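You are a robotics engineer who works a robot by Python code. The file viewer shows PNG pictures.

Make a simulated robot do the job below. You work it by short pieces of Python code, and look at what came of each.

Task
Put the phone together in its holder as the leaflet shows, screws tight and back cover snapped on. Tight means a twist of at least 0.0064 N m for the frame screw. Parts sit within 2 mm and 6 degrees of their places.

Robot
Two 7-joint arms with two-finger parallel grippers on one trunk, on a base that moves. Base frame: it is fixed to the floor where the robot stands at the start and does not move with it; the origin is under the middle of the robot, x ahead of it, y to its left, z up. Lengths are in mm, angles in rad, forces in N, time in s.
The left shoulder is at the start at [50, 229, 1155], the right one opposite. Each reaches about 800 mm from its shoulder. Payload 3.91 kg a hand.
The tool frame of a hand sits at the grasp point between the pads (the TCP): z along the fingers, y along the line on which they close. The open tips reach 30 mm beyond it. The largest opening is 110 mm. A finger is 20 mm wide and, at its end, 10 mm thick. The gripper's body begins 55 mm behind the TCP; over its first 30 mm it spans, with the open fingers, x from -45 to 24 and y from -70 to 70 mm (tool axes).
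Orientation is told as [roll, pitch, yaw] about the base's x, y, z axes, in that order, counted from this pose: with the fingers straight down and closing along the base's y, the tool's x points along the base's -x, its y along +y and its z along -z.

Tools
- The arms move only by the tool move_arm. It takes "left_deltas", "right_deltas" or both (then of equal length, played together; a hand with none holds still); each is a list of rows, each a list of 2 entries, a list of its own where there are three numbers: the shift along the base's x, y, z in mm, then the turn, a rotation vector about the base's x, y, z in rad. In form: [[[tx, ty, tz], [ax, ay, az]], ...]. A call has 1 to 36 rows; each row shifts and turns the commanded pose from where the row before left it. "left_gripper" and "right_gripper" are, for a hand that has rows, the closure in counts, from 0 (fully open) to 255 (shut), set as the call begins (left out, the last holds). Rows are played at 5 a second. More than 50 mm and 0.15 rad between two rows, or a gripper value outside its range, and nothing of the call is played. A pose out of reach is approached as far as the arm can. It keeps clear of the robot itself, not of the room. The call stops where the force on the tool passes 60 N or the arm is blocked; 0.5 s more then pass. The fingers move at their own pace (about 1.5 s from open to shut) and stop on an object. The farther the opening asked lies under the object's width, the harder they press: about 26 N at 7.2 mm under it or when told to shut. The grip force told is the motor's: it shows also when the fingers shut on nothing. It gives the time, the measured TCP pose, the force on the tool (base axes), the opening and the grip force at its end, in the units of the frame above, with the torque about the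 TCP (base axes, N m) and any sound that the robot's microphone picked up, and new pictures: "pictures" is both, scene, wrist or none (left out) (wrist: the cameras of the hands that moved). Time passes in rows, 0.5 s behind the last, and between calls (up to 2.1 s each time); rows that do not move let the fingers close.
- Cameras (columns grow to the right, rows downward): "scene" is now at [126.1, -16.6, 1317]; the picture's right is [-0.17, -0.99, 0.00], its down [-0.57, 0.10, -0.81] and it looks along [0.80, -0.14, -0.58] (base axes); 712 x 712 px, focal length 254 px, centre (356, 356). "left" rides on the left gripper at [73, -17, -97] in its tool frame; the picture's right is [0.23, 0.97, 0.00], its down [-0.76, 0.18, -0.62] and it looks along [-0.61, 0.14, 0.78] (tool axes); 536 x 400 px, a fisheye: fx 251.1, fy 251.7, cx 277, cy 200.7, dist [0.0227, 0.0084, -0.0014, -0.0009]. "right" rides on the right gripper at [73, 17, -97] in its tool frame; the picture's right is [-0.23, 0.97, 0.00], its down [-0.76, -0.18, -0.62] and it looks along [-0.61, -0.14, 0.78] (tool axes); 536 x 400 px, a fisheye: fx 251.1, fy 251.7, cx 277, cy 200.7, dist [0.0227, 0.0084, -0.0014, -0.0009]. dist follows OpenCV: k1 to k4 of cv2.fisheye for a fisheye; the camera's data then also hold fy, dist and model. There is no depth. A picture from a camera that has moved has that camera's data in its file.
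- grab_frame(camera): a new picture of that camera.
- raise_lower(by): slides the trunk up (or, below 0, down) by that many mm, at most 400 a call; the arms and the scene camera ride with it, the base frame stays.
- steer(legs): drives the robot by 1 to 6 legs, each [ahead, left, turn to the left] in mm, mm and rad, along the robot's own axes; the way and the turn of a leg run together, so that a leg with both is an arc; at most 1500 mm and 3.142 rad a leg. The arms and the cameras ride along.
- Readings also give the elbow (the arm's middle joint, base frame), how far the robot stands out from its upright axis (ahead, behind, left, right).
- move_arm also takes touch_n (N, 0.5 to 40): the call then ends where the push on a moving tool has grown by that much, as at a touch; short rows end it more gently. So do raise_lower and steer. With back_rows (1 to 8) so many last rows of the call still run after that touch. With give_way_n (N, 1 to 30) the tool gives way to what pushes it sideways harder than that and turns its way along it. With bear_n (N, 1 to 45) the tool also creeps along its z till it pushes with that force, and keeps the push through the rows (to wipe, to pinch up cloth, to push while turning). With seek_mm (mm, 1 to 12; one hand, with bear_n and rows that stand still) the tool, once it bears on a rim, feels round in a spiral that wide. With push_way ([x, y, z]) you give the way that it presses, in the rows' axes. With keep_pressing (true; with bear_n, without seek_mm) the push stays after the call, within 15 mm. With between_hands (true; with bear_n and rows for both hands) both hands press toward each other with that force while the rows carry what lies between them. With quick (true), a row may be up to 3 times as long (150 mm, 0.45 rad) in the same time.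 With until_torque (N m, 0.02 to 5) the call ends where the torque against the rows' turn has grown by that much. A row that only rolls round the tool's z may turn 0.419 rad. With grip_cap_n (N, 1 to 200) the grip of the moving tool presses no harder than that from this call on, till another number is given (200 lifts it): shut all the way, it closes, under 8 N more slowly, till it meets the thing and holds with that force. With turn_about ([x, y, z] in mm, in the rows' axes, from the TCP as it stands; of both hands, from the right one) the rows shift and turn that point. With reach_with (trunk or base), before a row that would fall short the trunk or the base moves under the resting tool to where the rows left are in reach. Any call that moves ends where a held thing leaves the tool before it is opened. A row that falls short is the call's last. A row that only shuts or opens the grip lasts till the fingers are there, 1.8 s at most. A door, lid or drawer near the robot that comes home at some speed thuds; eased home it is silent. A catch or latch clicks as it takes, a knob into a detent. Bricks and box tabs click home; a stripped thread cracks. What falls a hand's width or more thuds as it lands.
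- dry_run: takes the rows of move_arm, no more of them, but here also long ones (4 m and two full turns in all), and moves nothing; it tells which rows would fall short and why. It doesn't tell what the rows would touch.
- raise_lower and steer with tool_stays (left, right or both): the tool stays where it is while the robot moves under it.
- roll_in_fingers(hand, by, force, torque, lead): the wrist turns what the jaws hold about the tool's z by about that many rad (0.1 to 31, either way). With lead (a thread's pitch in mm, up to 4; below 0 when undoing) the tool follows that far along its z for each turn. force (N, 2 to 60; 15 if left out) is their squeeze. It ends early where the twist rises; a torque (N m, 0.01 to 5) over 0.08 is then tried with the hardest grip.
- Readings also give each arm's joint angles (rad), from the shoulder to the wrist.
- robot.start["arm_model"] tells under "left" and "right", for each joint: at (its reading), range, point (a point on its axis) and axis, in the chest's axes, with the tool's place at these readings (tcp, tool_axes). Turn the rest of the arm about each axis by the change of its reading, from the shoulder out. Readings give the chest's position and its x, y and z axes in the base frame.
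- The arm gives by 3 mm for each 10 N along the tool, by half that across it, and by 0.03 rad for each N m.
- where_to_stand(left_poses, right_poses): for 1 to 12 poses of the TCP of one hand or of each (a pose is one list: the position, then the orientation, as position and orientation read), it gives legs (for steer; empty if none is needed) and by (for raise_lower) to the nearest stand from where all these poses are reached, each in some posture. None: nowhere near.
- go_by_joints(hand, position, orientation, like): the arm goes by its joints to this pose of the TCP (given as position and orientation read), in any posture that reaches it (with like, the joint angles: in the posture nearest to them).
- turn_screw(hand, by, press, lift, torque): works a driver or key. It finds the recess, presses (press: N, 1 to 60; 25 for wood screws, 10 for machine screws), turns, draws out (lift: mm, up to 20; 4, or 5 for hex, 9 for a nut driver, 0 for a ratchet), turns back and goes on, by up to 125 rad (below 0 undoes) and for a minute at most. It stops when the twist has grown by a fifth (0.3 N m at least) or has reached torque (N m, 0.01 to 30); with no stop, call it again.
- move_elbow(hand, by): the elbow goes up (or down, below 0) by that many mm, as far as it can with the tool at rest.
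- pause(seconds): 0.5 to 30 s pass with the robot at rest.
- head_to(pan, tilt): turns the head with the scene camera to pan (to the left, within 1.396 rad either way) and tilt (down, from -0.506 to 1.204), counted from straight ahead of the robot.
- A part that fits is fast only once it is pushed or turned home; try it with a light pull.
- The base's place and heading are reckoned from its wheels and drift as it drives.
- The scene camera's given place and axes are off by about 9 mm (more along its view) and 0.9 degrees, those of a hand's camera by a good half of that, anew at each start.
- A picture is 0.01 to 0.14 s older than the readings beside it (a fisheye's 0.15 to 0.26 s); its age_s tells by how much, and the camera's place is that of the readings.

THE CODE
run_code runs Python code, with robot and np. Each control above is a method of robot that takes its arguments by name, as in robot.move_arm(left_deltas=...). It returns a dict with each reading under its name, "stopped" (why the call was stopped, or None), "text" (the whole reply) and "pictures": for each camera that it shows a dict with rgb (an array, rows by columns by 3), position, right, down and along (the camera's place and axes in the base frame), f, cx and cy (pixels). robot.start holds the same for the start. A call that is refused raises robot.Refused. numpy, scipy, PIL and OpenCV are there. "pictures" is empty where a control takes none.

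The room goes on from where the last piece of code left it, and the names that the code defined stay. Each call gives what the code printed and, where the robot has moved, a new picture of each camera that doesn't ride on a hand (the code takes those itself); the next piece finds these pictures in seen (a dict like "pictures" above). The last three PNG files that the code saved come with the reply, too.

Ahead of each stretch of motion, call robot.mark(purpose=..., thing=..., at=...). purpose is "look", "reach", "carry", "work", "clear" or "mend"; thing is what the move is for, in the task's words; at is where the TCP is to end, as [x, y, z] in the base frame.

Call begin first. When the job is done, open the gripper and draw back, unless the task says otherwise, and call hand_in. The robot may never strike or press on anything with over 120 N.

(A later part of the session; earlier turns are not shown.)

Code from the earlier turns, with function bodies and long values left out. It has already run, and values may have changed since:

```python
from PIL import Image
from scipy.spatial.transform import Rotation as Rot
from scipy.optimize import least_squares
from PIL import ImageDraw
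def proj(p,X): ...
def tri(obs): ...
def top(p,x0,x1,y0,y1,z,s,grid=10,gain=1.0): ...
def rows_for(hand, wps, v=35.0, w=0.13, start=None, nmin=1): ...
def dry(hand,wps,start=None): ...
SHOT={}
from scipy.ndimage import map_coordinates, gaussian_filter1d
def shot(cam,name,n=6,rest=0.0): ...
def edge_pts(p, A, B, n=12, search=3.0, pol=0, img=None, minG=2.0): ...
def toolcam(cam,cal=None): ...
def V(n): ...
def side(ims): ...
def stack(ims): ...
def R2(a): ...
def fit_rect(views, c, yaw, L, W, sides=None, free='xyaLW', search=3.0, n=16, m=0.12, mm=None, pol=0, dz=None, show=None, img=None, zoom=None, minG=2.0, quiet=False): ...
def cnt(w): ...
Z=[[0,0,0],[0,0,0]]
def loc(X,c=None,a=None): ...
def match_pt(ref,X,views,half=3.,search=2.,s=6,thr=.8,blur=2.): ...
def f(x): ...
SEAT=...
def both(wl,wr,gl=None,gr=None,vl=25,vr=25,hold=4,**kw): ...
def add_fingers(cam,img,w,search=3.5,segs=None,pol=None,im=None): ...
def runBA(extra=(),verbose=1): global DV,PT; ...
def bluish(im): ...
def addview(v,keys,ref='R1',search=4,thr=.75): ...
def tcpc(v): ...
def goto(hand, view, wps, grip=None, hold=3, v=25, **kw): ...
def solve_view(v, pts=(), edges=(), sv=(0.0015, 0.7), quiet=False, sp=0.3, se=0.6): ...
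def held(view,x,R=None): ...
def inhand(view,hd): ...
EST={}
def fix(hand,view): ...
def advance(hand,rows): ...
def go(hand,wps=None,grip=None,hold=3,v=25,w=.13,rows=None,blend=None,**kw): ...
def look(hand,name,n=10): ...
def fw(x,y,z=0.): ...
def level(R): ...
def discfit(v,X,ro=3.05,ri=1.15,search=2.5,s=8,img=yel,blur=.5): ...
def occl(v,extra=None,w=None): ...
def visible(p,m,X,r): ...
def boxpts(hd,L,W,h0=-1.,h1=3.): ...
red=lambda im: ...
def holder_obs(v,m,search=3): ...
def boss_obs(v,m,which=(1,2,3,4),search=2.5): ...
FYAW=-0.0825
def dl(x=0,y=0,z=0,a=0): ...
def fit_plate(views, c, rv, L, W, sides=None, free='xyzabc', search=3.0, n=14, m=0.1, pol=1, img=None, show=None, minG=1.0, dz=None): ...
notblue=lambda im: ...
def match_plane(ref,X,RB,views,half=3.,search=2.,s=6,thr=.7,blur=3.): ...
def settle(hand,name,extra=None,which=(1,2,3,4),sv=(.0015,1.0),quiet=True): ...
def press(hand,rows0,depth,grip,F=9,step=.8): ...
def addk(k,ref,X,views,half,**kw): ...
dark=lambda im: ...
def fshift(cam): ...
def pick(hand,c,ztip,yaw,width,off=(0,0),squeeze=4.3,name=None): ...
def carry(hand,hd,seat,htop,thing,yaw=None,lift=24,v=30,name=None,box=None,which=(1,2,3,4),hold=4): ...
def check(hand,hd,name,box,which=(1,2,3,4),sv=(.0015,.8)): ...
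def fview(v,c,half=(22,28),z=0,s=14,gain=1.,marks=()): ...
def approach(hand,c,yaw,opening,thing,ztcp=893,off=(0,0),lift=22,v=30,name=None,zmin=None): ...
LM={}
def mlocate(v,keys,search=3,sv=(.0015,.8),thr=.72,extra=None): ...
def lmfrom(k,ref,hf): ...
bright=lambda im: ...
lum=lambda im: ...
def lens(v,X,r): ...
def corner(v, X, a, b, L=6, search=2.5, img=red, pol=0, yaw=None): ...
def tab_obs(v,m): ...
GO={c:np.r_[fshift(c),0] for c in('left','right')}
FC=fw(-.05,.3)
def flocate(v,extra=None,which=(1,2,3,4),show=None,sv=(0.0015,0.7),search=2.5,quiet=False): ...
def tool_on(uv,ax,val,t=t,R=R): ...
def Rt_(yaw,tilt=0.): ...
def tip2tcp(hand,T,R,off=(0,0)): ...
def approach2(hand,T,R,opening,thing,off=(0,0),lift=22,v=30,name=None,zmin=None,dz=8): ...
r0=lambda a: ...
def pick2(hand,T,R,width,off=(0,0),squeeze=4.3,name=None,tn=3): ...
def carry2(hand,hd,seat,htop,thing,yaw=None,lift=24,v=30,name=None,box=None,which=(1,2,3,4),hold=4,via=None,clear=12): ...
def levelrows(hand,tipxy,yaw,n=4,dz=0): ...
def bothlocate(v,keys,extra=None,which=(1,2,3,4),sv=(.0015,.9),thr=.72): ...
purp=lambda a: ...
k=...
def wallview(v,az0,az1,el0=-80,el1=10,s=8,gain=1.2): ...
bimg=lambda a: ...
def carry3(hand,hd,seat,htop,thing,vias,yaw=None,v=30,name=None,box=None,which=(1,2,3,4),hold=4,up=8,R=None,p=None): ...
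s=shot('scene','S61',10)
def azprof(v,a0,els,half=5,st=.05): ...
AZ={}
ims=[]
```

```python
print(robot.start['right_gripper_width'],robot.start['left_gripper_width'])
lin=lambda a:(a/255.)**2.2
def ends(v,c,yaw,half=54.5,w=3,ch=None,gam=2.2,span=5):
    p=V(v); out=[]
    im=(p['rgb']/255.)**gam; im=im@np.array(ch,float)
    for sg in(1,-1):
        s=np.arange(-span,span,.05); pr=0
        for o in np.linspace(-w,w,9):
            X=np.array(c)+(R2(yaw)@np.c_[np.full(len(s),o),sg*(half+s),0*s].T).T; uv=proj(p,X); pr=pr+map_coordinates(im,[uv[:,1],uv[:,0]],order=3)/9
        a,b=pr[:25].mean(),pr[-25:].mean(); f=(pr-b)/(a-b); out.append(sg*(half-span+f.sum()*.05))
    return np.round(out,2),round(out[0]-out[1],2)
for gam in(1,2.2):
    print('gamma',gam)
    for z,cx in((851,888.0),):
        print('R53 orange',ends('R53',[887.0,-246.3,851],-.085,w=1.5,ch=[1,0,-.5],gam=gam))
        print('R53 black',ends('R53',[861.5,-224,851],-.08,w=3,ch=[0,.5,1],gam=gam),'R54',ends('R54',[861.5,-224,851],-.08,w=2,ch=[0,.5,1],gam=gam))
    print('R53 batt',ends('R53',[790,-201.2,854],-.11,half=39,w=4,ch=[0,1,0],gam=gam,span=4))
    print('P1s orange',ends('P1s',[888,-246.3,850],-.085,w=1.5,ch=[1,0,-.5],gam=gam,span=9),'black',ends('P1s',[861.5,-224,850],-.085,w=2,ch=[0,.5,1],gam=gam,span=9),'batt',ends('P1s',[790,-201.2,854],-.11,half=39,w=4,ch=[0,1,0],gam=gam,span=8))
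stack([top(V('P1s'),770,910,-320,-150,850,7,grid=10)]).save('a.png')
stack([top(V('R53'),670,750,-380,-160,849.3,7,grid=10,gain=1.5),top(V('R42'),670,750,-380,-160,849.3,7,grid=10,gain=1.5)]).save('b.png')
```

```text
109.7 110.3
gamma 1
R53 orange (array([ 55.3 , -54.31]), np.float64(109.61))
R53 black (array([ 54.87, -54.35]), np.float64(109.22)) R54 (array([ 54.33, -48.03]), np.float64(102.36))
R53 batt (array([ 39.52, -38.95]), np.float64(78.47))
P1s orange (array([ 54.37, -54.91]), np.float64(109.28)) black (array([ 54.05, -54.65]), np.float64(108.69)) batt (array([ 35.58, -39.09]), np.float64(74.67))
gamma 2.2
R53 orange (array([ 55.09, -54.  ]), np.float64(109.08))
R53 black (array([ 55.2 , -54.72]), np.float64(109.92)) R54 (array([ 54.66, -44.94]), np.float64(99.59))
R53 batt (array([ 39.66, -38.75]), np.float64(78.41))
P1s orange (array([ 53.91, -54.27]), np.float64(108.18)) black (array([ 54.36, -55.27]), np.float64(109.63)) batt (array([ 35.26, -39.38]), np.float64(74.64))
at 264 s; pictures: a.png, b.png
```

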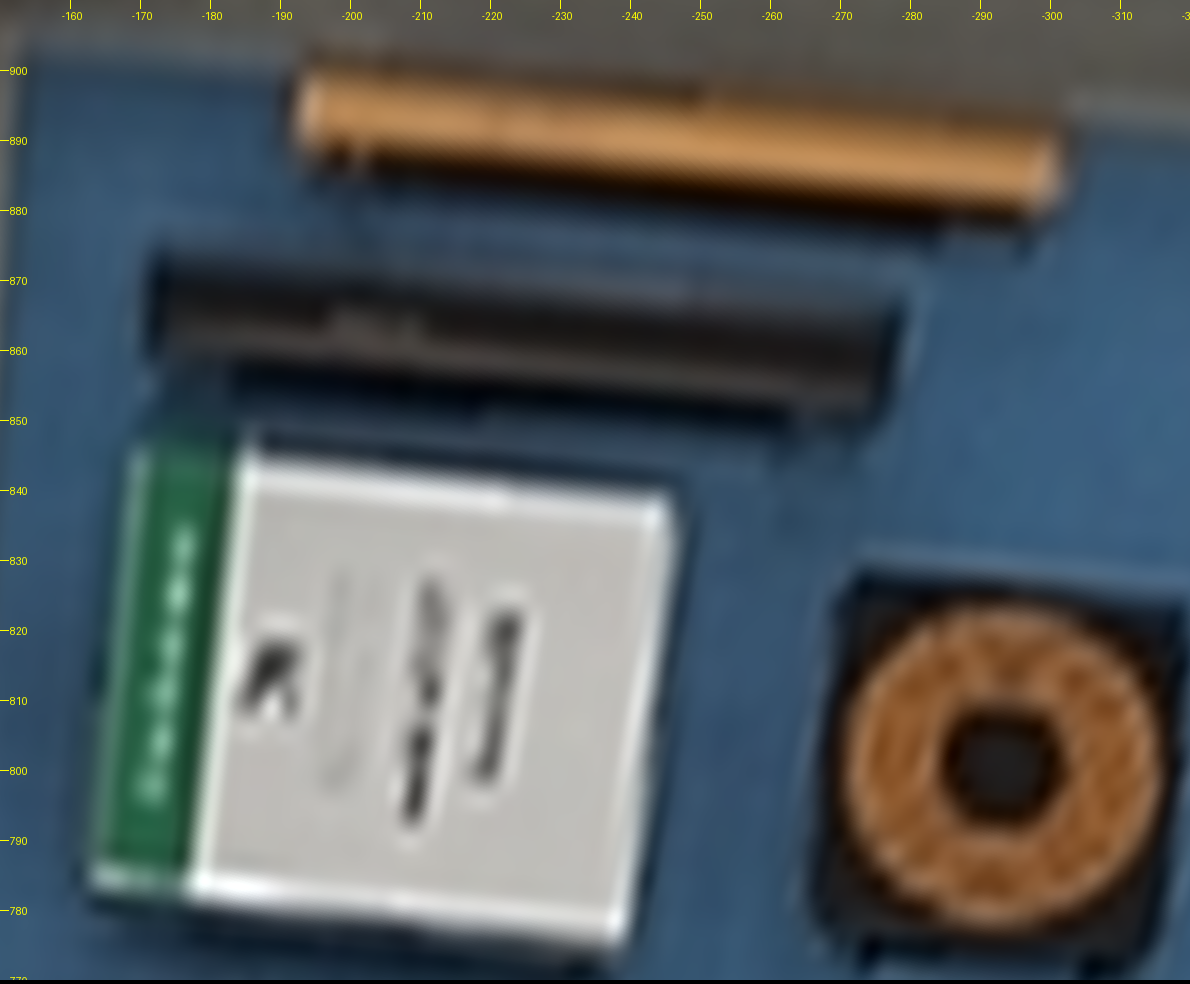

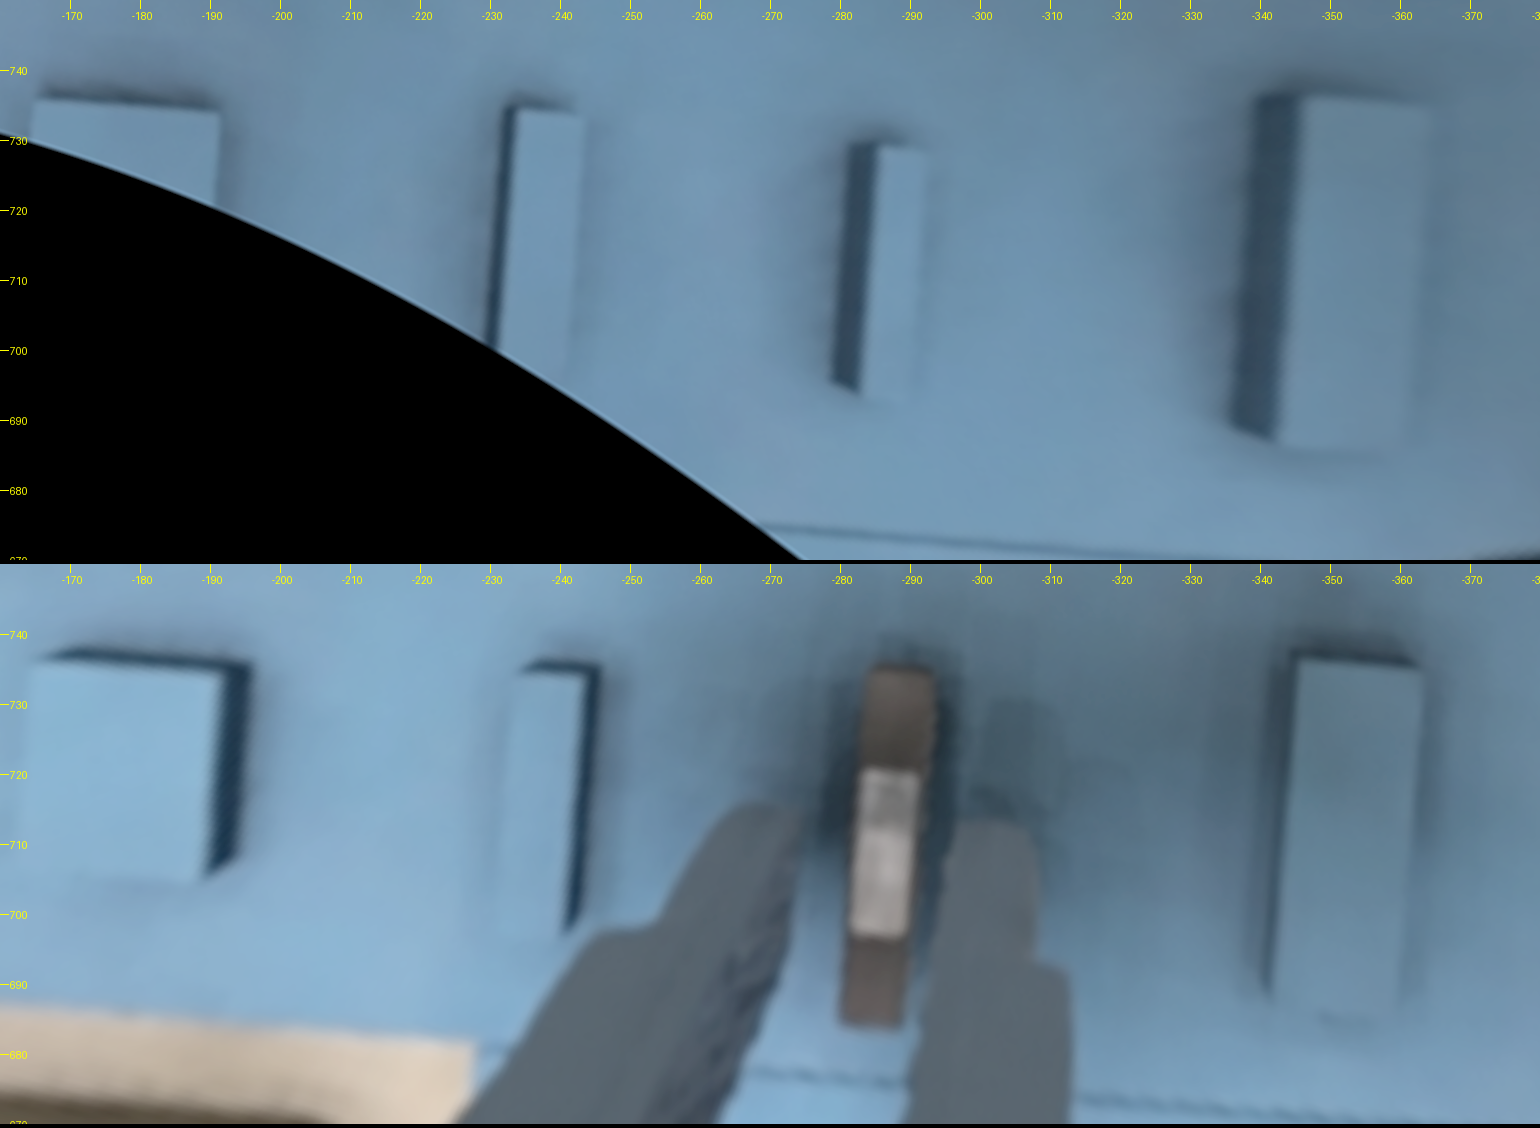

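```python
def RX(a,yaw=FYAW): return Rot.from_rotvec(R2(yaw)@[a,0,0]).as_matrix()
HANDPTS=np.array([[x,y,z] for x in(-20,20) for y in(-57,57) for z in(-55,-75)]+[[x,y,z] for x in(-24,24) for y in(-58,58) for z in(-75,-105)]+[[-45,y,z] for y in(-16,16) for z in(-57,-100)]+[[x,y,z] for x in(-11,11) for y in(-72,72) for z in(-55,9)]+[[x,y,30] for x in(-10,10) for y in(-65,65)]+[[50*np.cos(a),50*np.sin(a),-125] for a in np.arange(0,6.28,.4)]+[[60*np.cos(a),60*np.sin(a),-190] for a in np.arange(0,6.28,.4)]+[[x,y,z] for x in(60,105) for y in(-3,40) for z in(-85,-130)],float)
def wallgap(p,R,pts=HANDPTS):
    W=np.array([loc(p+R@q,FC,FYAW) for q in pts]); return round(307-W[:,0].max(),1),pts[W[:,0].argmax()],'maxY',round(W[W[:,0]>125,1].max(),1) if (W[:,0]>125).any() else None
OC=np.array([888.0,-246.4,851.]); OY=-0.085; PSI=0.25
Ro=Rt_(OY,PSI); Ro1=RX(-.035,OY)@Ro
Tpre=OC+R2(OY)@[-3.5,1.1,8.5]; ppre=tip2tcp('right',Tpre,Ro1); print(ppre,wallgap(ppre,Ro1))
Tg=OC+R2(OY)@[-3.5,-2,-2.7]; pg=tip2tcp('right',Tg,Ro); print(pg,wallgap(pg,Ro))
p0=EST['right'][0]
WP=[(p0+[0,0,8],None,8),(p0+[14,-16,20],None,15),(np.array([720,-208,912.]),Rt_(OY,.1),30),(np.array([800,-238,908.]),Rt_(OY,.22),28),(ppre+[-22,2,10],Ro1,20),(ppre+[-6,0,4],Ro1,9),(ppre,Ro1,4)]
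for w in WP[2:]: print(wallgap(w[0],w[1]))
dry('right',WP+[(pg,Ro)],start=tuple(EST['right']))
```

```text
[ 877.95 -243.6   888.73] (np.float64(5.3), array([-45.,  16., -57.]), 'maxY', np.float64(-49.2))
[ 877.6  -247.71  877.54] (np.float64(5.3), array([-45.,  16., -57.]), 'maxY', np.float64(-55.2))
(np.float64(154.5), array([ -59.9,   -3.5, -190. ]), 'maxY', np.float64(-42.7))
(np.float64(81.4), array([-45.,  16., -57.]), 'maxY', np.float64(-51.9))
(np.float64(27.4), array([-45.,  16., -57.]), 'maxY', np.float64(-49.0))
(np.float64(11.2), array([-45.,  16., -57.]), 'maxY', np.float64(-49.7))
(np.float64(5.3), array([-45.,  16., -57.]), 'maxY', np.float64(-49.2))
every row is in reach
at 264 s; pictures: scene
```

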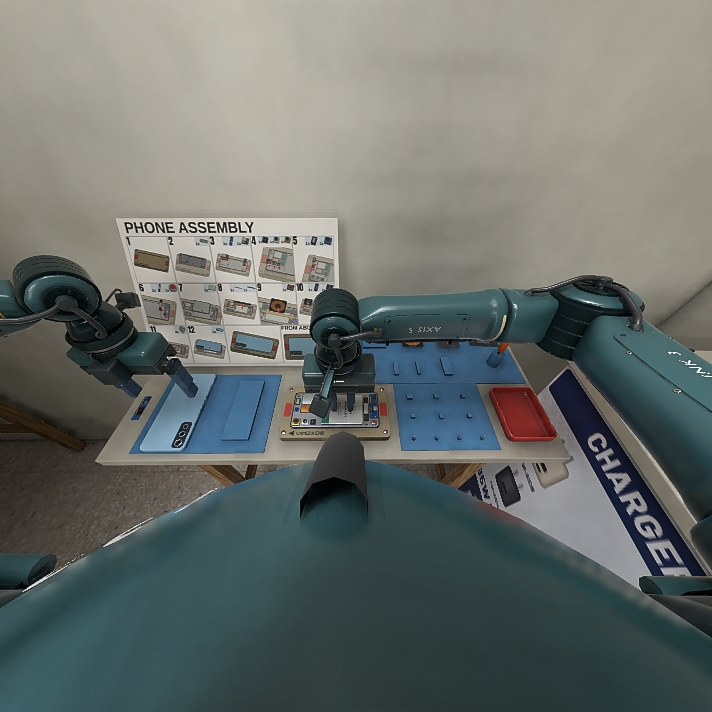

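```python
PSI=0.27; Ro=Rt_(OY,PSI); Ro1=RX(-.035,OY)@Ro
Tpre=OC+R2(OY)@[-3.5,1.1,8.7]; ppre=tip2tcp('right',Tpre,Ro1); print(ppre,wallgap(ppre,Ro1))
robot.mark(purpose='reach',thing='orange flex cable',at=list(map(float,ppre-[0,0,11])))
WP=[(p0+[0,0,8],None,8),(p0+[14,-16,20],None,15),(np.array([720,-208,912.]),Rt_(OY,.1),30),(np.array([800,-238,908.]),Rt_(OY,.22),28),(ppre+[-30,2.5,12],Ro1,22),(ppre+[-18,1.5,8],Ro1,12)]
go('right',WP,grip=0,hold=2); look('right','R62')
r=go('right',[(ppre+[-4,0,3],Ro1,5),(ppre,Ro1,3)],hold=4,touch_n=4)
look('right','R63')
LM['st8']=('R53',np.array([731,-288,849.3]),7)
bothlocate('R63',['lab','coil2','blk','st7','st8'])
Image.fromarray(SHOT['R63']['rgb']).resize((1340,1000),Image.BICUBIC).save('a.png')
top(V('R63'),838,915,-320,-160,851,10,grid=10,gain=1.4).save('b.png')
```

```text
[ 877.37 -243.56  888.79] (np.float64(7.2), array([-45.,  16., -57.]), 'maxY', np.float64(-49.2))
t=268.2 right pos [860.6, -242.6, 895.7] ori [-0.036, -0.265, -0.072] F [-0.1, -0.5, -0.6] w 109.8 g 0.0 stopped: None
    ["right joints allow a turn about the tool's z of: [5.585, -0.698]"]
    est [ 859.74 -242.22  896.46] [ -36.22 -268.38  -74.32] M [-0.02, -0.01, 0.0]
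t=270.2 right pos [877.5, -242.8, 888.6] ori [-0.036, -0.265, -0.072] F [0.2, -0.4, 0.5] w 109.8 g 0.0 stopped: None
    ["right joints allow a turn about the tool's z of: [5.585, -0.698]"]
    est [ 877.37 -243.56  888.79] [ -36.31 -269.83  -75.32] M [-0.01, -0.02, -0.02]
['lab', 'coil2']
R63 dv [-0.04 -0.14 -0.25] [ 0.36  0.3  -0.38] pt res [0.41 0.28] edge rms 0.00 tcp [ 877.34 -243.2   889.27]
at 270 s; pictures: scene, a.png, b.png
```

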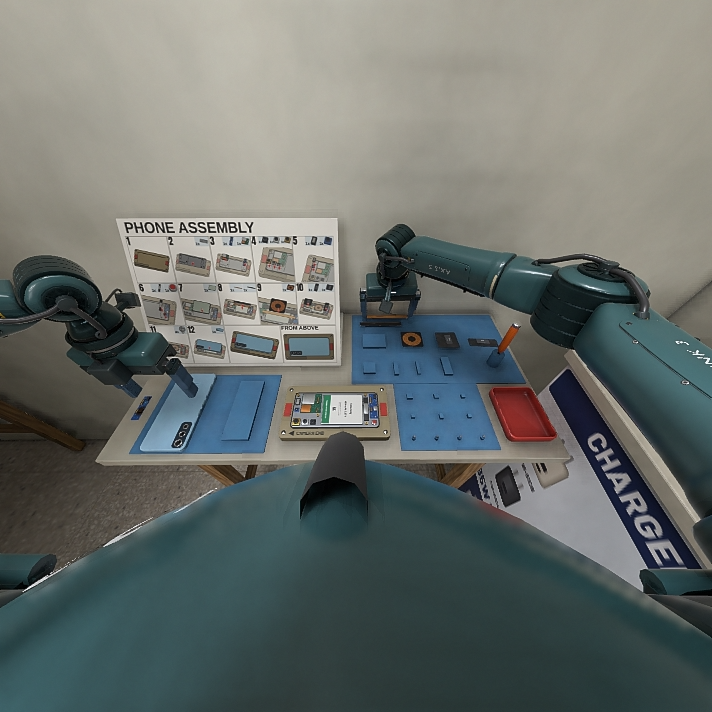

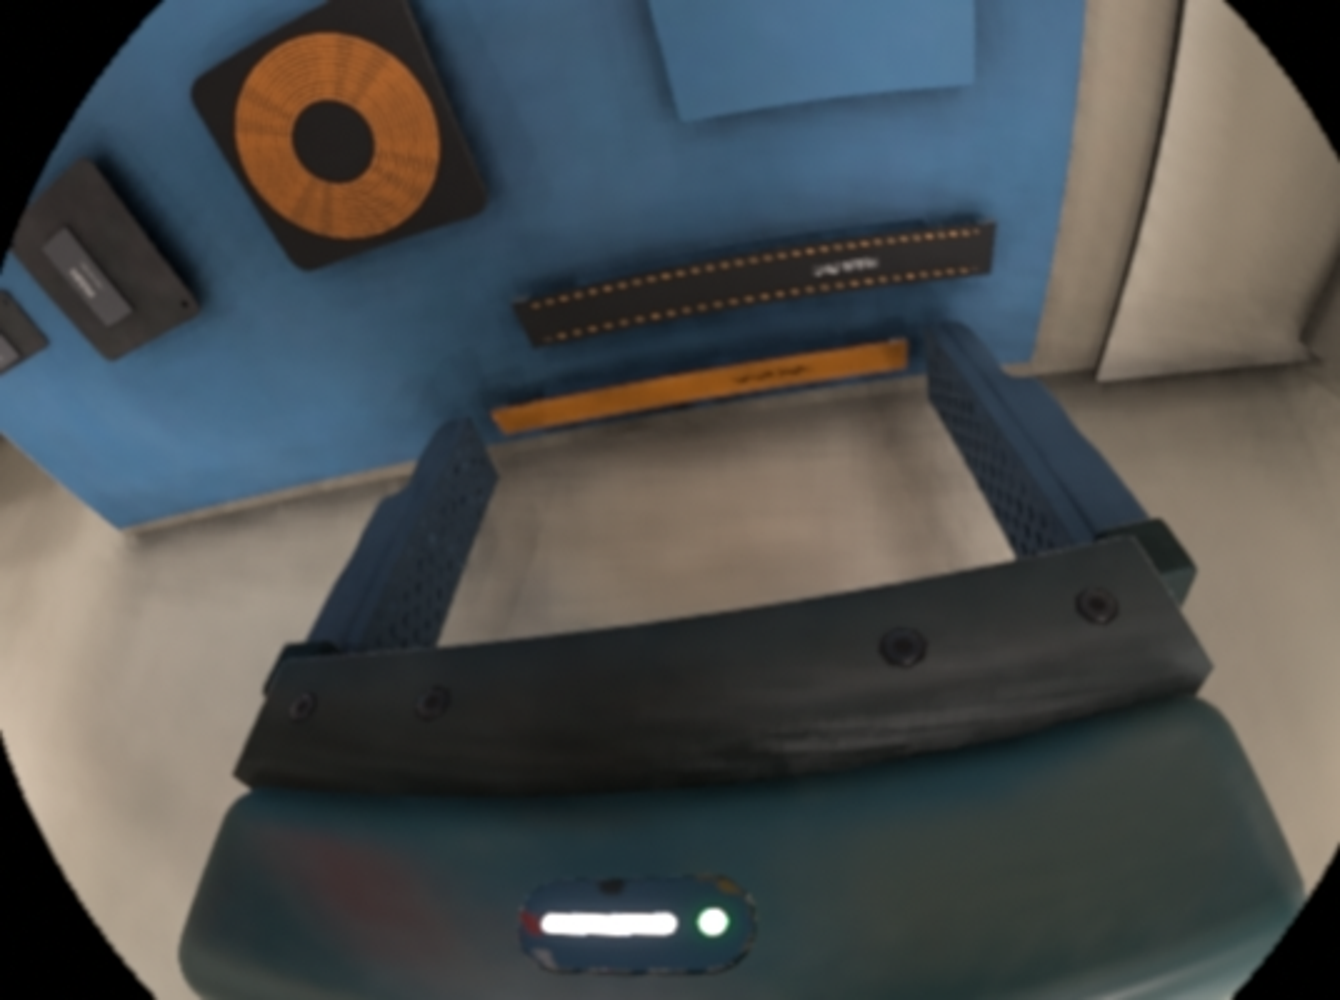

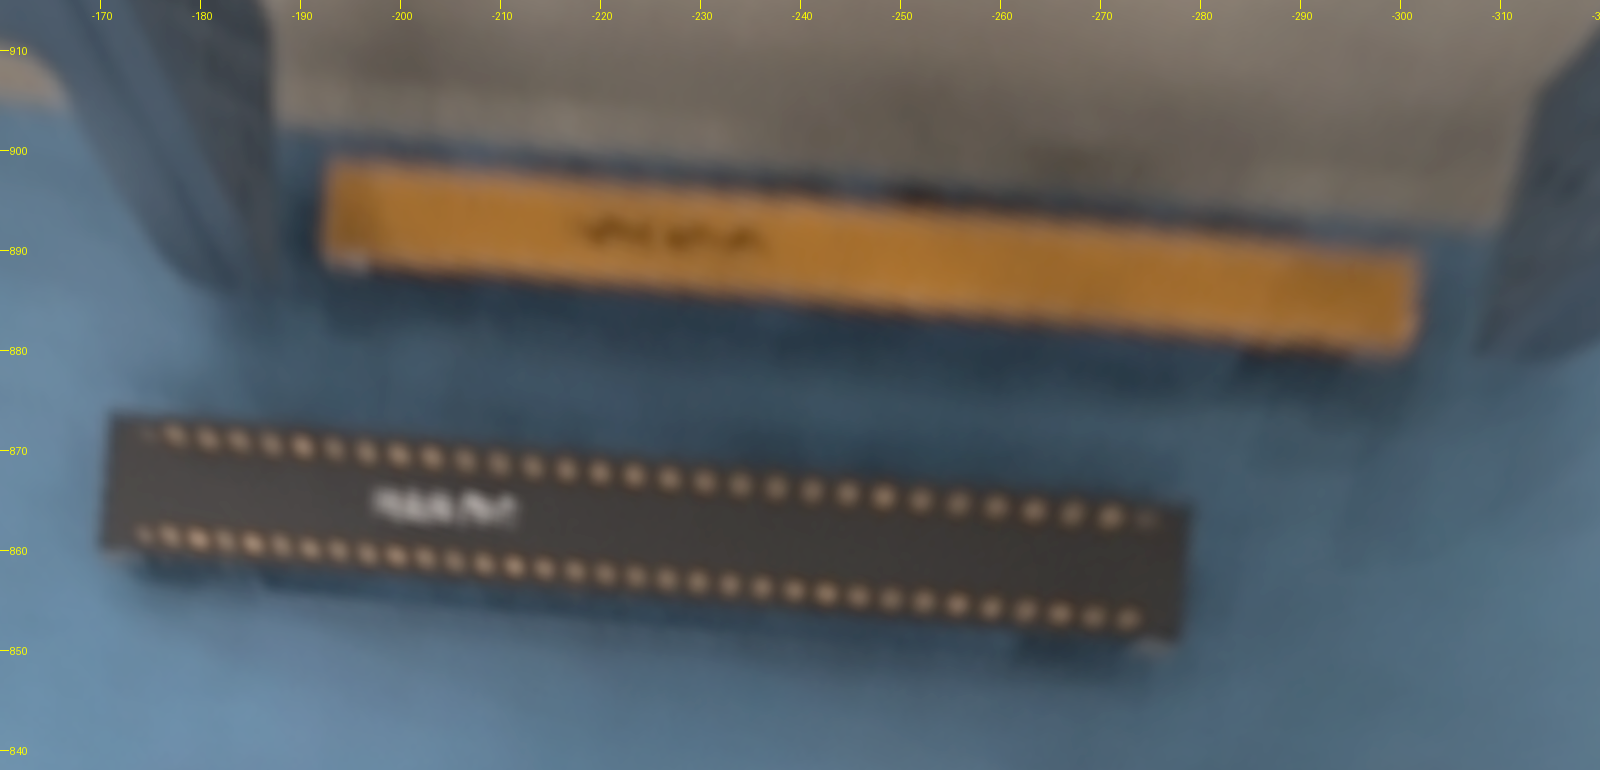

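```python
bothlocate('R62',['lab','coil2','blk','st7','st8'],thr=.6); fix('right','R63')
oimg=lambda a:a[...,0].astype(float)-.6*a[...,2]
for v in('R62','R63'):
    xo=fit_rect([v],[888.8,-246.8,851],-.08,9.3,109.3,free='xyaLW',search=2,n=20,m=.15,pol=1,img=oimg)
    xk=fit_rect([v],[862,-224.5,851],-.08,14,109,free='xyaLW',search=2,n=20,m=.15,pol=-1,img=lambda a:a[...,2].astype(float))
    for gam in(1,1.5): print(v,gam,ends(v,[888.8,-246.8,851],-.08,w=2,ch=[1,0,-.5],gam=gam,span=3.5),ends(v,[862,-224.5,851],-.08,w=3,ch=[0,.5,1],gam=gam,span=3.5))
for X0,hf in(([891.3,-227,851],7),([864,-204,851],7),([799.6,-292.9,851],14)):
    q=match_pt('R63',np.array(X0,float),['R62','R53','R54','R42','R43','R1','R24'],half=hf,search=3,s=5,thr=.75,blur=4)
    if len(q)>1: print(X0,[a for a,_ in q],tri([(V(a),b) for a,b in q]))
t,R=tcpc('R63')
for sy in(1,-1): print('pad',[loc(t+R@[xx,sy*55+.1,30],xo[:3],xo[3]) for xx in(10.7,-3,-9.3)])
```

```text
['lab', 'coil2', 'blk']
R62 dv [ 0.28  0.18 -1.17] [-0.17 -0.02 -1.06] pt res [0.37 0.26 0.81] edge rms 0.00 tcp [ 858.84 -242.11  897.04]
rect c [ 889.32 -246.27  851.  ] yaw -0.0859 L 9.58 W 109.72 med res 0.09 [('R62', '+x', 20), ('R62', '+y', 20), ('R62', '-x', 20), ('R62', '-y', 20)]
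rect c [ 862.29 -223.86  851.  ] yaw -0.0848 L 14.96 W 109.10 med res 0.09 [('R62', '+x', 20), ('R62', '+y', 20), ('R62', '-x', 20), ('R62', '-y', 20)]
R62 1 (array([ 55.24, -54.25]), np.float64(109.49)) (array([ 55.26, -54.32]), np.float64(109.59))
R62 1.5 (array([ 55.16, -54.16]), np.float64(109.32)) (array([ 55.37, -54.45]), np.float64(109.82))
rect c [ 889.43 -247.01  851.  ] yaw -0.0866 L 9.69 W 109.53 med res 0.01 [('R63', '+x', 20), ('R63', '+y', 20), ('R63', '-x', 20), ('R63', '-y', 20)]
rect c [ 862.37 -224.51  851.  ] yaw -0.0852 L 14.68 W 108.79 med res 0.08 [('R63', '+x', 20), ('R63', '+y', 20), ('R63', '-x', 20), ('R63', '-y', 20)]
R63 1 (array([ 54.54, -54.9 ]), np.float64(109.44)) (array([ 54.58, -54.65]), np.float64(109.23))
R63 1.5 (array([ 54.42, -54.83]), np.float64(109.25)) (array([ 54.68, -54.76]), np.float64(109.44))
[891.3, -227, 851] ['R63', 'R62'] (array([ 879.32, -227.21,  863.06]), [2.5, 2.2])
[864, -204, 851] ['R63', 'R62', 'R53', 'R54'] (array([ 865.08, -203.72,  849.27]), [0.3, 0.4, 0.3, 0.4])
[799.6, -292.9, 851] ['R63', 'R62', 'R53', 'R54', 'R1', 'R24'] (array([ 799.46, -292.56,  851.3 ]), [0.3, 0.3, 0.2, 0.4, 0.3, 0.6])
pad [array([-14.77,  56.69,   4.57]), array([-1.56, 56.84,  8.23]), array([ 4.51, 56.91,  9.91])]
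pad [array([-14.59, -53.24,   8.46]), array([ -1.38, -53.09,  12.11]), array([  4.69, -53.02,  13.79])]
at 270 s; pictures: none, as the robot has not moved
```

```python
OC=np.array([889.4,-247.0,851.]); OY=-0.086; Ro=Rt_(OY,PSI)
def padpose(C,yaw,R0,x,y,z,rho,hand='right'):
    R=RX(rho,yaw)@R0; return C+R2(yaw)@[x,y,z]-R@(np.array([0,55,30.])+GO[hand]),R
def lengthwise(C,yaw,R0,x,z,half=54.65):
    A=padpose(C,yaw,R0,x,half+1.9,z,-.045); B=padpose(C,yaw,R0,x,half-1.1,z,-.045); Cc=padpose(C,yaw,R0,x,half-3.1,z,0)
    print('gap',wallgap(*A),wallgap(*Cc))
    rows=rows_for('right',[(A[0]+[0,0,2.5],A[1],2.8),(A[0],A[1],1.3),(B[0],B[1],.65),(Cc[0],Cc[1],.45)],start=tuple(EST['right']))
    return go('right',rows=rows,hold=3,touch_n=4)
r=lengthwise(OC,OY,Ro,-3.7,-3.0)
look('right','R64'); bothlocate('R64',['lab','coil2','blk'],thr=.6)
xo=fit_rect(['R64'],OC+[0,-3,0],OY,9.6,109.4,free='xyaLW',search=2,n=20,m=.15,pol=1,img=oimg)
t,R=tcpc('R64')
for sy in(1,-1): print('pad',[loc(t+R@[xx,sy*55+.1,30],xo[:3],xo[3]) for xx in(10.7,-3,-9.3)])
top(V('R64'),865,915,-325,-175,851,11,grid=10,gain=1.4).save('b.png')
side([Image.fromarray(SHOT['R64']['rgb']).crop(b).resize((800,800),Image.BICUBIC).point(lambda x:255*(x/255)**.7) for b in((170,150,230,210),(340,115,400,175))]).save('a.png')
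```

```text
gap (np.float64(5.9), array([-45.,  16., -57.]), 'maxY', np.float64(-48.3)) (np.float64(5.9), array([-45.,  16., -57.]), 'maxY', np.float64(-57.1))
t=275.0 right pos [878.3, -249.3, 876.8] ori [0.001, -0.265, -0.083] F [0.4, -0.5, -0.2] w 109.8 g 0.1 stopped: None
    ["right joints allow a turn about the tool's z of: [5.585, -0.524]"]
    est [ 878.1  -249.68  877.1 ] [  -0. -270.  -86.] M [0.01, -0.01, -0.01]
['lab', 'coil2', 'blk']
R64 dv [ 0.27  0.83 -0.91] [ 1.29  0.24 -1.57] pt res [0.12 0.52 1.01] edge rms 0.00 tcp [ 877.41 -248.07  878.28]
rect c [ 889.19 -249.24  851.  ] yaw -0.0824 L 9.58 W 109.41 med res 0.09 [('R64', '+x', 20), ('R64', '+y', 20), ('R64', '-x', 20), ('R64', '-y', 20)]
pad [array([-14.02,  55.3 ,  -4.5 ]), array([-0.82, 55.27, -0.85]), array([ 5.25, 55.25,  0.83])]
pad [array([-14.29, -54.7 ,  -4.48]), array([ -1.08, -54.73,  -0.83]), array([  4.99, -54.75,   0.85])]
at 275 s; pictures: scene, b.png, a.png
```

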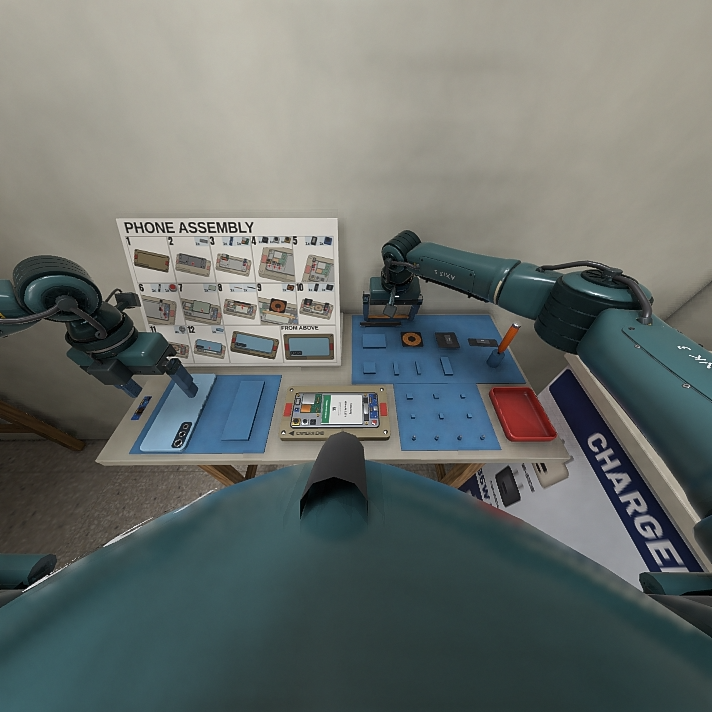

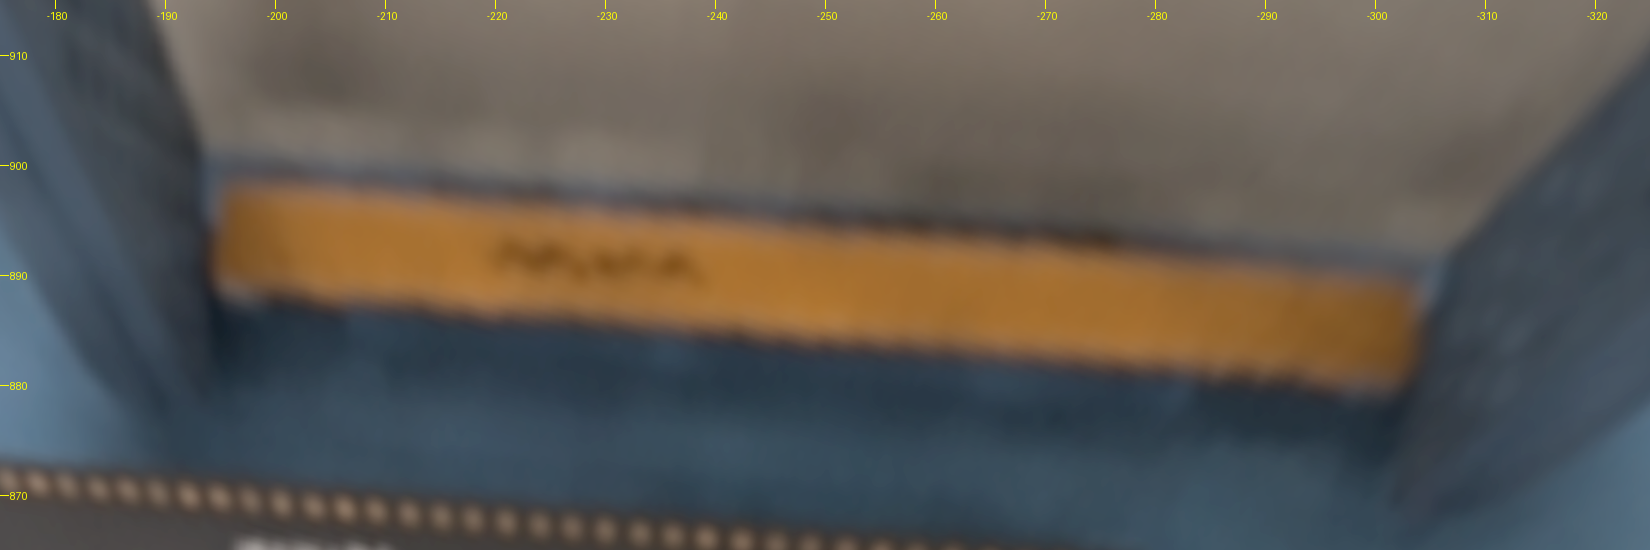

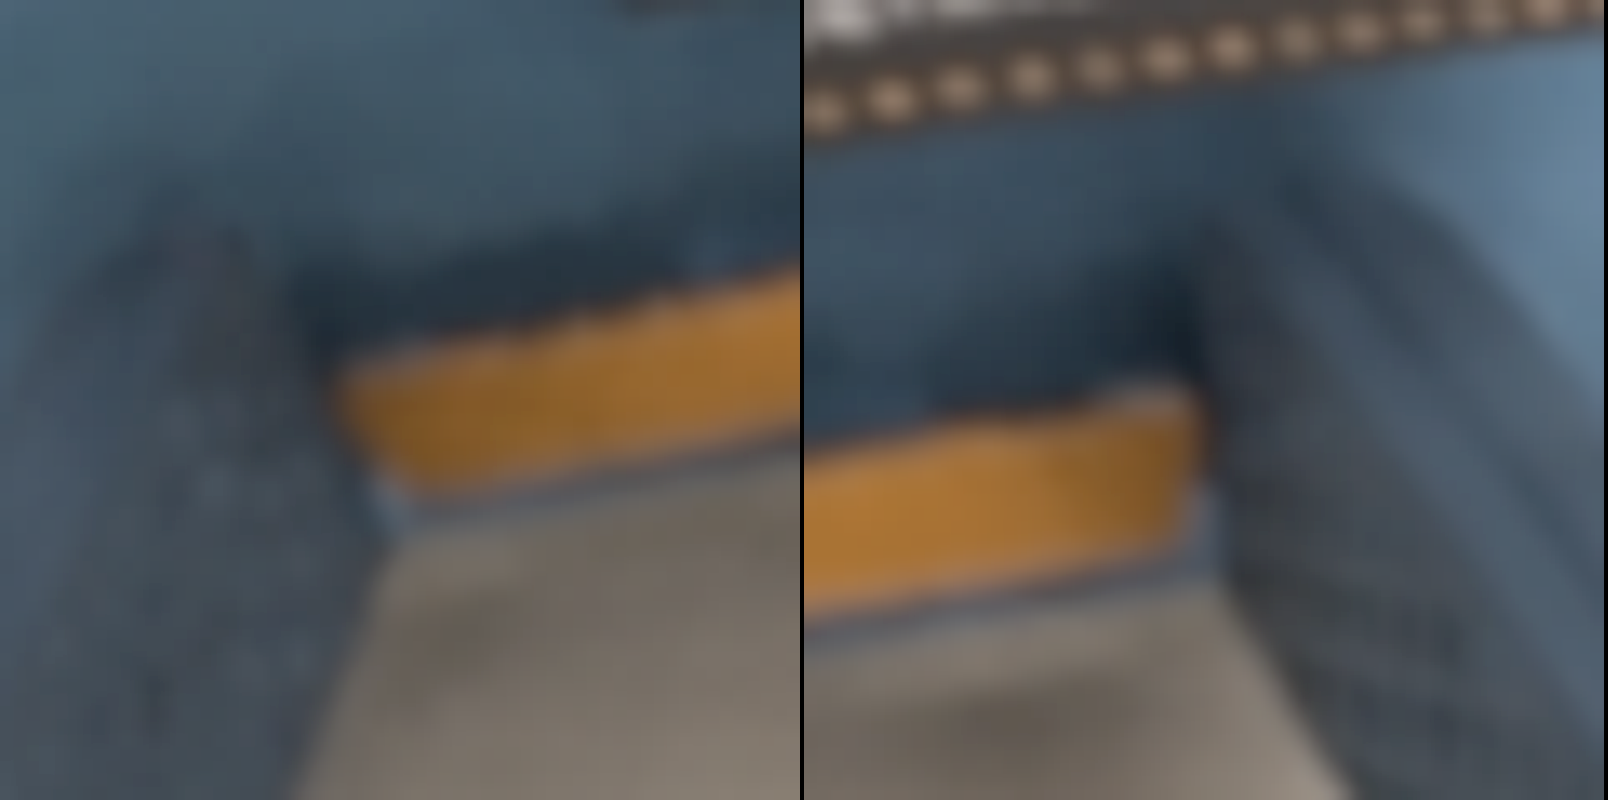

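```python
r=go('right',rows=[dl(0,-.25,-.3),dl(0,-.2,-.3)],hold=1)
r=go('right',rows=[Z]*4,grip=cnt(105.6),hold=0)
look('right','R65'); bothlocate('R65',['lab','coil2','blk'],thr=.6)
xo=fit_rect(['R65'],xo[:3],OY,9.6,109.4,free='xyaLW',search=2,n=20,m=.15,pol=1,img=oimg)
t,R=tcpc('R65')
for sy in(1,-1): print('pad',[loc(t+R@[xx,sy*55+.1,30],xo[:3],xo[3]) for xx in(10.7,-3,-9.3)])
top(V('R65'),865,915,-325,-175,851,11,grid=10,gain=1.4).save('b.png')
```

```text
t=275.7 right pos [879.1, -250.0, 878.0] ori [0.001, -0.265, -0.083] F [-1.2, 0.1, 0.3] w 109.8 g 0.2 stopped: None
    ["right joints allow a turn about the tool's z of: [5.585, -0.524]"]
    est [ 877.37 -248.52  877.68] [  -0.2  -269.76  -84.72] M [0.02, -0.04, 0.02]
t=276.9 right pos [879.1, -250.0, 878.0] ori [0.001, -0.265, -0.082] F [0.0, -0.2, -0.5] w 108.8 g 10.2 stopped: None
    ["right joints allow a turn about the tool's z of: [5.585, -0.524]"]
    est [ 877.37 -248.52  877.68] [  -0.2  -269.76  -84.72] M [0.0, 0.0, -0.03]
['lab', 'coil2', 'blk']
R65 dv [ 0.16  0.46 -0.94] [-0.31  0.3  -0.41] pt res [0.14 0.62 0.71] edge rms 0.00 tcp [ 877.13 -248.73  878.13]
rect c [ 889.6  -250.39  851.  ] yaw -0.0716 L 9.59 W 110.32 med res 0.00 [('R65', '+x', 20), ('R65', '+y', 20), ('R65', '-x', 20), ('R65', '-y', 20)]
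pad [array([-14.21,  55.86,  -4.67]), array([-1.  , 55.7 , -1.03]), array([ 5.07, 55.63,  0.65])]
pad [array([-15.55, -54.13,  -4.6 ]), array([ -2.35, -54.29,  -0.96]), array([  3.73, -54.36,   0.72])]
at 277 s; pictures: scene, b.png
```

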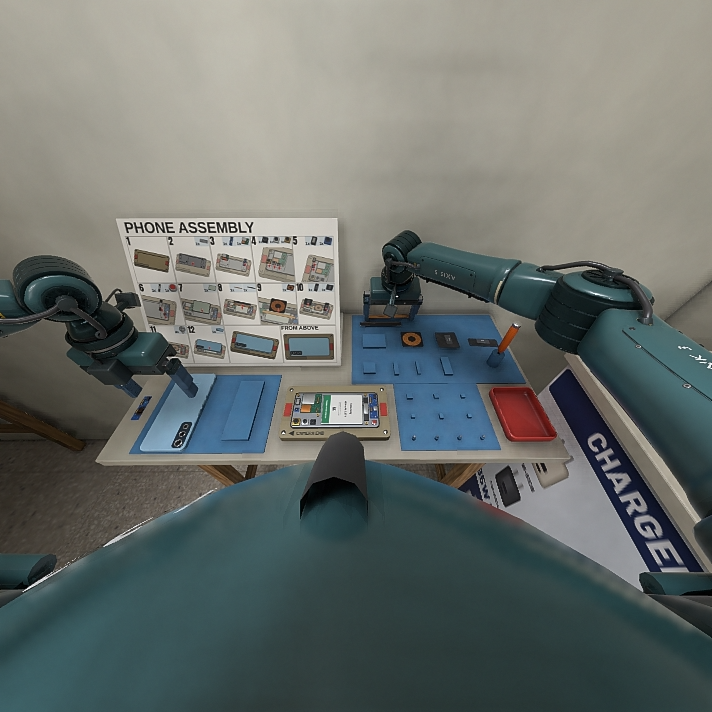

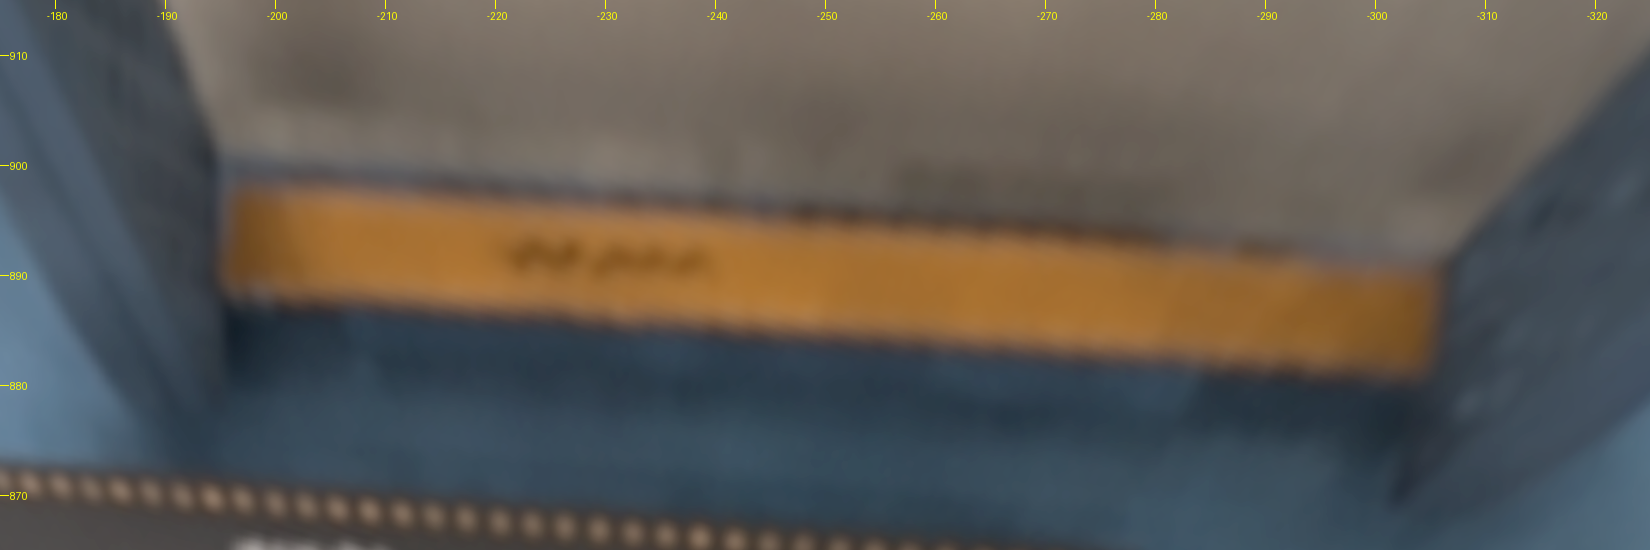

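```python
def strip_inhand(view,guess,W,img,pol,half=54.55,y0=0.1,show=None):
    # guess: (centre,R) in tool frame; ends lie on the pads. unknowns: x,z of each end
    tc=dict(toolcam(SHOT[view]['cam'])); tc['rgb']=SHOT[view]['rgb']; im=img(tc['rgb'])
    c,Rg=guess; ex=Rg[:,0]; E=[c+Rg[:,1]*half,c-Rg[:,1]*half]; sg=[np.sign(e[1]) for e in E]
    x=np.array([E[0][0],E[0][2],E[1][0],E[1][2],W])
    def segs(x):
        A=np.array([x[0],sg[0]*half+y0,x[1]]);B=np.array([x[2],sg[1]*half+y0,x[3]]); w=ex*x[4]/2; u=(A-B)*.04
        return [(B+w+u,A+w-u),(A+w*.7,A-w*.7),(A-w-u,B-w+u),(B-w*.7,B+w*.7)]
    for it in range(3):
        O=[]
        for k,(a,b) in enumerate(segs(x)):
            e=edge_pts(tc,a,b,n=24 if k%2==0 else 8,search=3 if it==0 else 1.5,pol=pol,img=im,minG=1)
            if e: O.append((k,np.array([q[0] for q in e]),np.array([q[1] for q in e]),np.array([q[2] for q in e])))
        def f(y):
            S=segs(y); return np.concatenate([((proj(tc,S[k][0]+t[:,None]*(S[k][1]-S[k][0]))-uv)*nr).sum(1) for k,t,uv,nr in O]+[(y-x)*.01])
        x=least_squares(f,x,loss='soft_l1',f_scale=.3).x
    A=np.array([x[0],sg[0]*half+y0,x[1]]);B=np.array([x[2],sg[1]*half+y0,x[3]]); ey=(A-B)/np.linalg.norm(A-B); e1=ex-ey*(ex@ey); e1/=np.linalg.norm(e1)
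    print('ends',A,B,'W %.2f'%x[4],[(k,len(t)) for k,t,_,_ in O])
    return [(A+B)/2,np.c_[e1,ey,np.cross(e1,ey)]]
g64=held('R64',[889.19,-249.24,851,-.0824]); print(g64[0])
strip_inhand('R64',g64,9.6,oimg,1,half=54.7)
HD=strip_inhand('R65',g64,9.6,oimg,1,half=54.6); print(HD[0],Rot.from_matrix(Ro@HD[1]).as_euler('xyz'))
gimg=lambda a:a[...,0].astype(float)-a[...,2]*.8
CON={}
for nm,c,L,vs in(('ms',(-1,35.9),8.5,['R32','R33','R36','R41','R44','R46']),('ml',(20,35.9),13,['R32','R33','R36','R41','R44','R46']),('ss',(-1,-68.3),8.5,['R37','R38','R24','R25','R49','R52']),('sl',(20,-68.3),13,['R37','R38','R24','R25','R46','R45'])):
    vs=[v for v in vs if occl(v)[tuple(proj(V(v),fw(c[0],c[1],.8)).astype(int)[::-1].clip(0,399))]>0]
    x=fit_rect(vs,fw(c[0],c[1],.8),FYAW,L,2.6,free='xyzLW',search=1.5,n=6,m=.2,pol=1,img=gimg,quiet=True); CON[nm]=loc(x[:3],FC,FYAW); print(nm,vs,CON[nm],x[4:])
```

```text
[-4.14 -0.17 29.45]
ends [-4.55 54.8  30.29] [ -3.95 -54.6   29.01] W 9.60 [(0, 24), (1, 8), (2, 24), (3, 8)]
ends [-4.48 54.7  29.73] [ -4.16 -54.5   27.43] W 9.52 [(0, 24), (1, 8), (2, 24), (3, 8)]
[-4.32  0.1  28.58] [-0.02 -0.   -0.09]
ms ['R32', 'R33', 'R36', 'R41', 'R44', 'R46'] [-0.83 36.2   0.23] [8.1  2.68]
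ml ['R32', 'R33', 'R36', 'R41', 'R44', 'R46'] [19.9  36.12  0.22] [13.17  2.58]
ss ['R37', 'R38', 'R24', 'R25', 'R49', 'R52'] [ -1.02 -68.24   0.11] [8.38 2.49]
sl ['R37', 'R38', 'R24', 'R25', 'R46', 'R45'] [ 19.94 -68.4    0.16] [13.45  2.42]
at 277 s; pictures: none, as the robot has not moved
```

```python
A=np.array([-4.22,54.7,29.3]);B=np.array([-4.6,-54.5,28.2]); ey=(A-B)/np.linalg.norm(A-B); e1=HD[1][:,0]-ey*(HD[1][:,0]@ey); e1/=np.linalg.norm(e1)
HD=[(A+B)/2,np.c_[e1,ey,np.cross(e1,ey)]]
SEAT['or']=(-0.9,-16.08,9.3,109.2); SEAT['bk']=(19.9,-16.1,14.2,109.2)
p0=EST['right'][0]
l=carry3('right',HD,SEAT['or'],10,'orange flex cable',[(p0+[-3,0,9],None,3),(p0+[-22,2,20],None,11),(np.array([790,-238,908.]),None,24),(np.array([715,-205,911.]),None,28)],name='R66',box=(10,110,-2,1),v=28,up=3)
l=check('right',HD,'R66',(10,110,-2,1))
strip_inhand('R66',HD,9.6,oimg,1,half=54.6)
Image.fromarray(SHOT['R66']['rgb']).resize((1340,1000),Image.BICUBIC).save('a.png')
fview('R66',(0,-16),half=(22,68),z=l[2],s=12,gain=1.2,marks=[SEAT['or']]).save('b.png')
```

```text
t=282.4 right pos [605.2, -113.9, 893.4] ori [0.018, -0.27, -0.089] F [0.6, 0.5, 0.1] w 108.8 g 10.2 stopped: None
    ["right joints allow a turn about the tool's z of: [4.712, -1.745]"]
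    est [ 603.46 -113.83  894.72] [  13.12 -269.74  -86.98] M [0.0, 0.03, -0.02]
R66 ['H2', 'H3', 'H4', 'tr', 'tx1', 'tx2', 'F1', 'F2', 'F3', 'Tl1', 'Tl3', 'Tl2', 'Tl4', 'Tr3'] dv [-0.37  0.27  0.45] part [  0.33 -16.47   9.43] yaw -0.0012 tips 5.95
R66 ['H2', 'H3', 'H4', 'tr', 'tx1', 'tx2', 'F1', 'F2', 'F3', 'Tl1', 'Tl3', 'Tl2', 'Tl4', 'Tr3'] dv [-0.05 -0.07  0.02] part [  0.34 -16.5    9.39] yaw -0.0015 tips 5.91
ends [-3.85 54.7  29.11] [ -4.   -54.5   27.16] W 9.01 [(0, 24), (1, 8), (2, 24), (3, 8)]
at 282 s; pictures: scene, a.png, b.png
```

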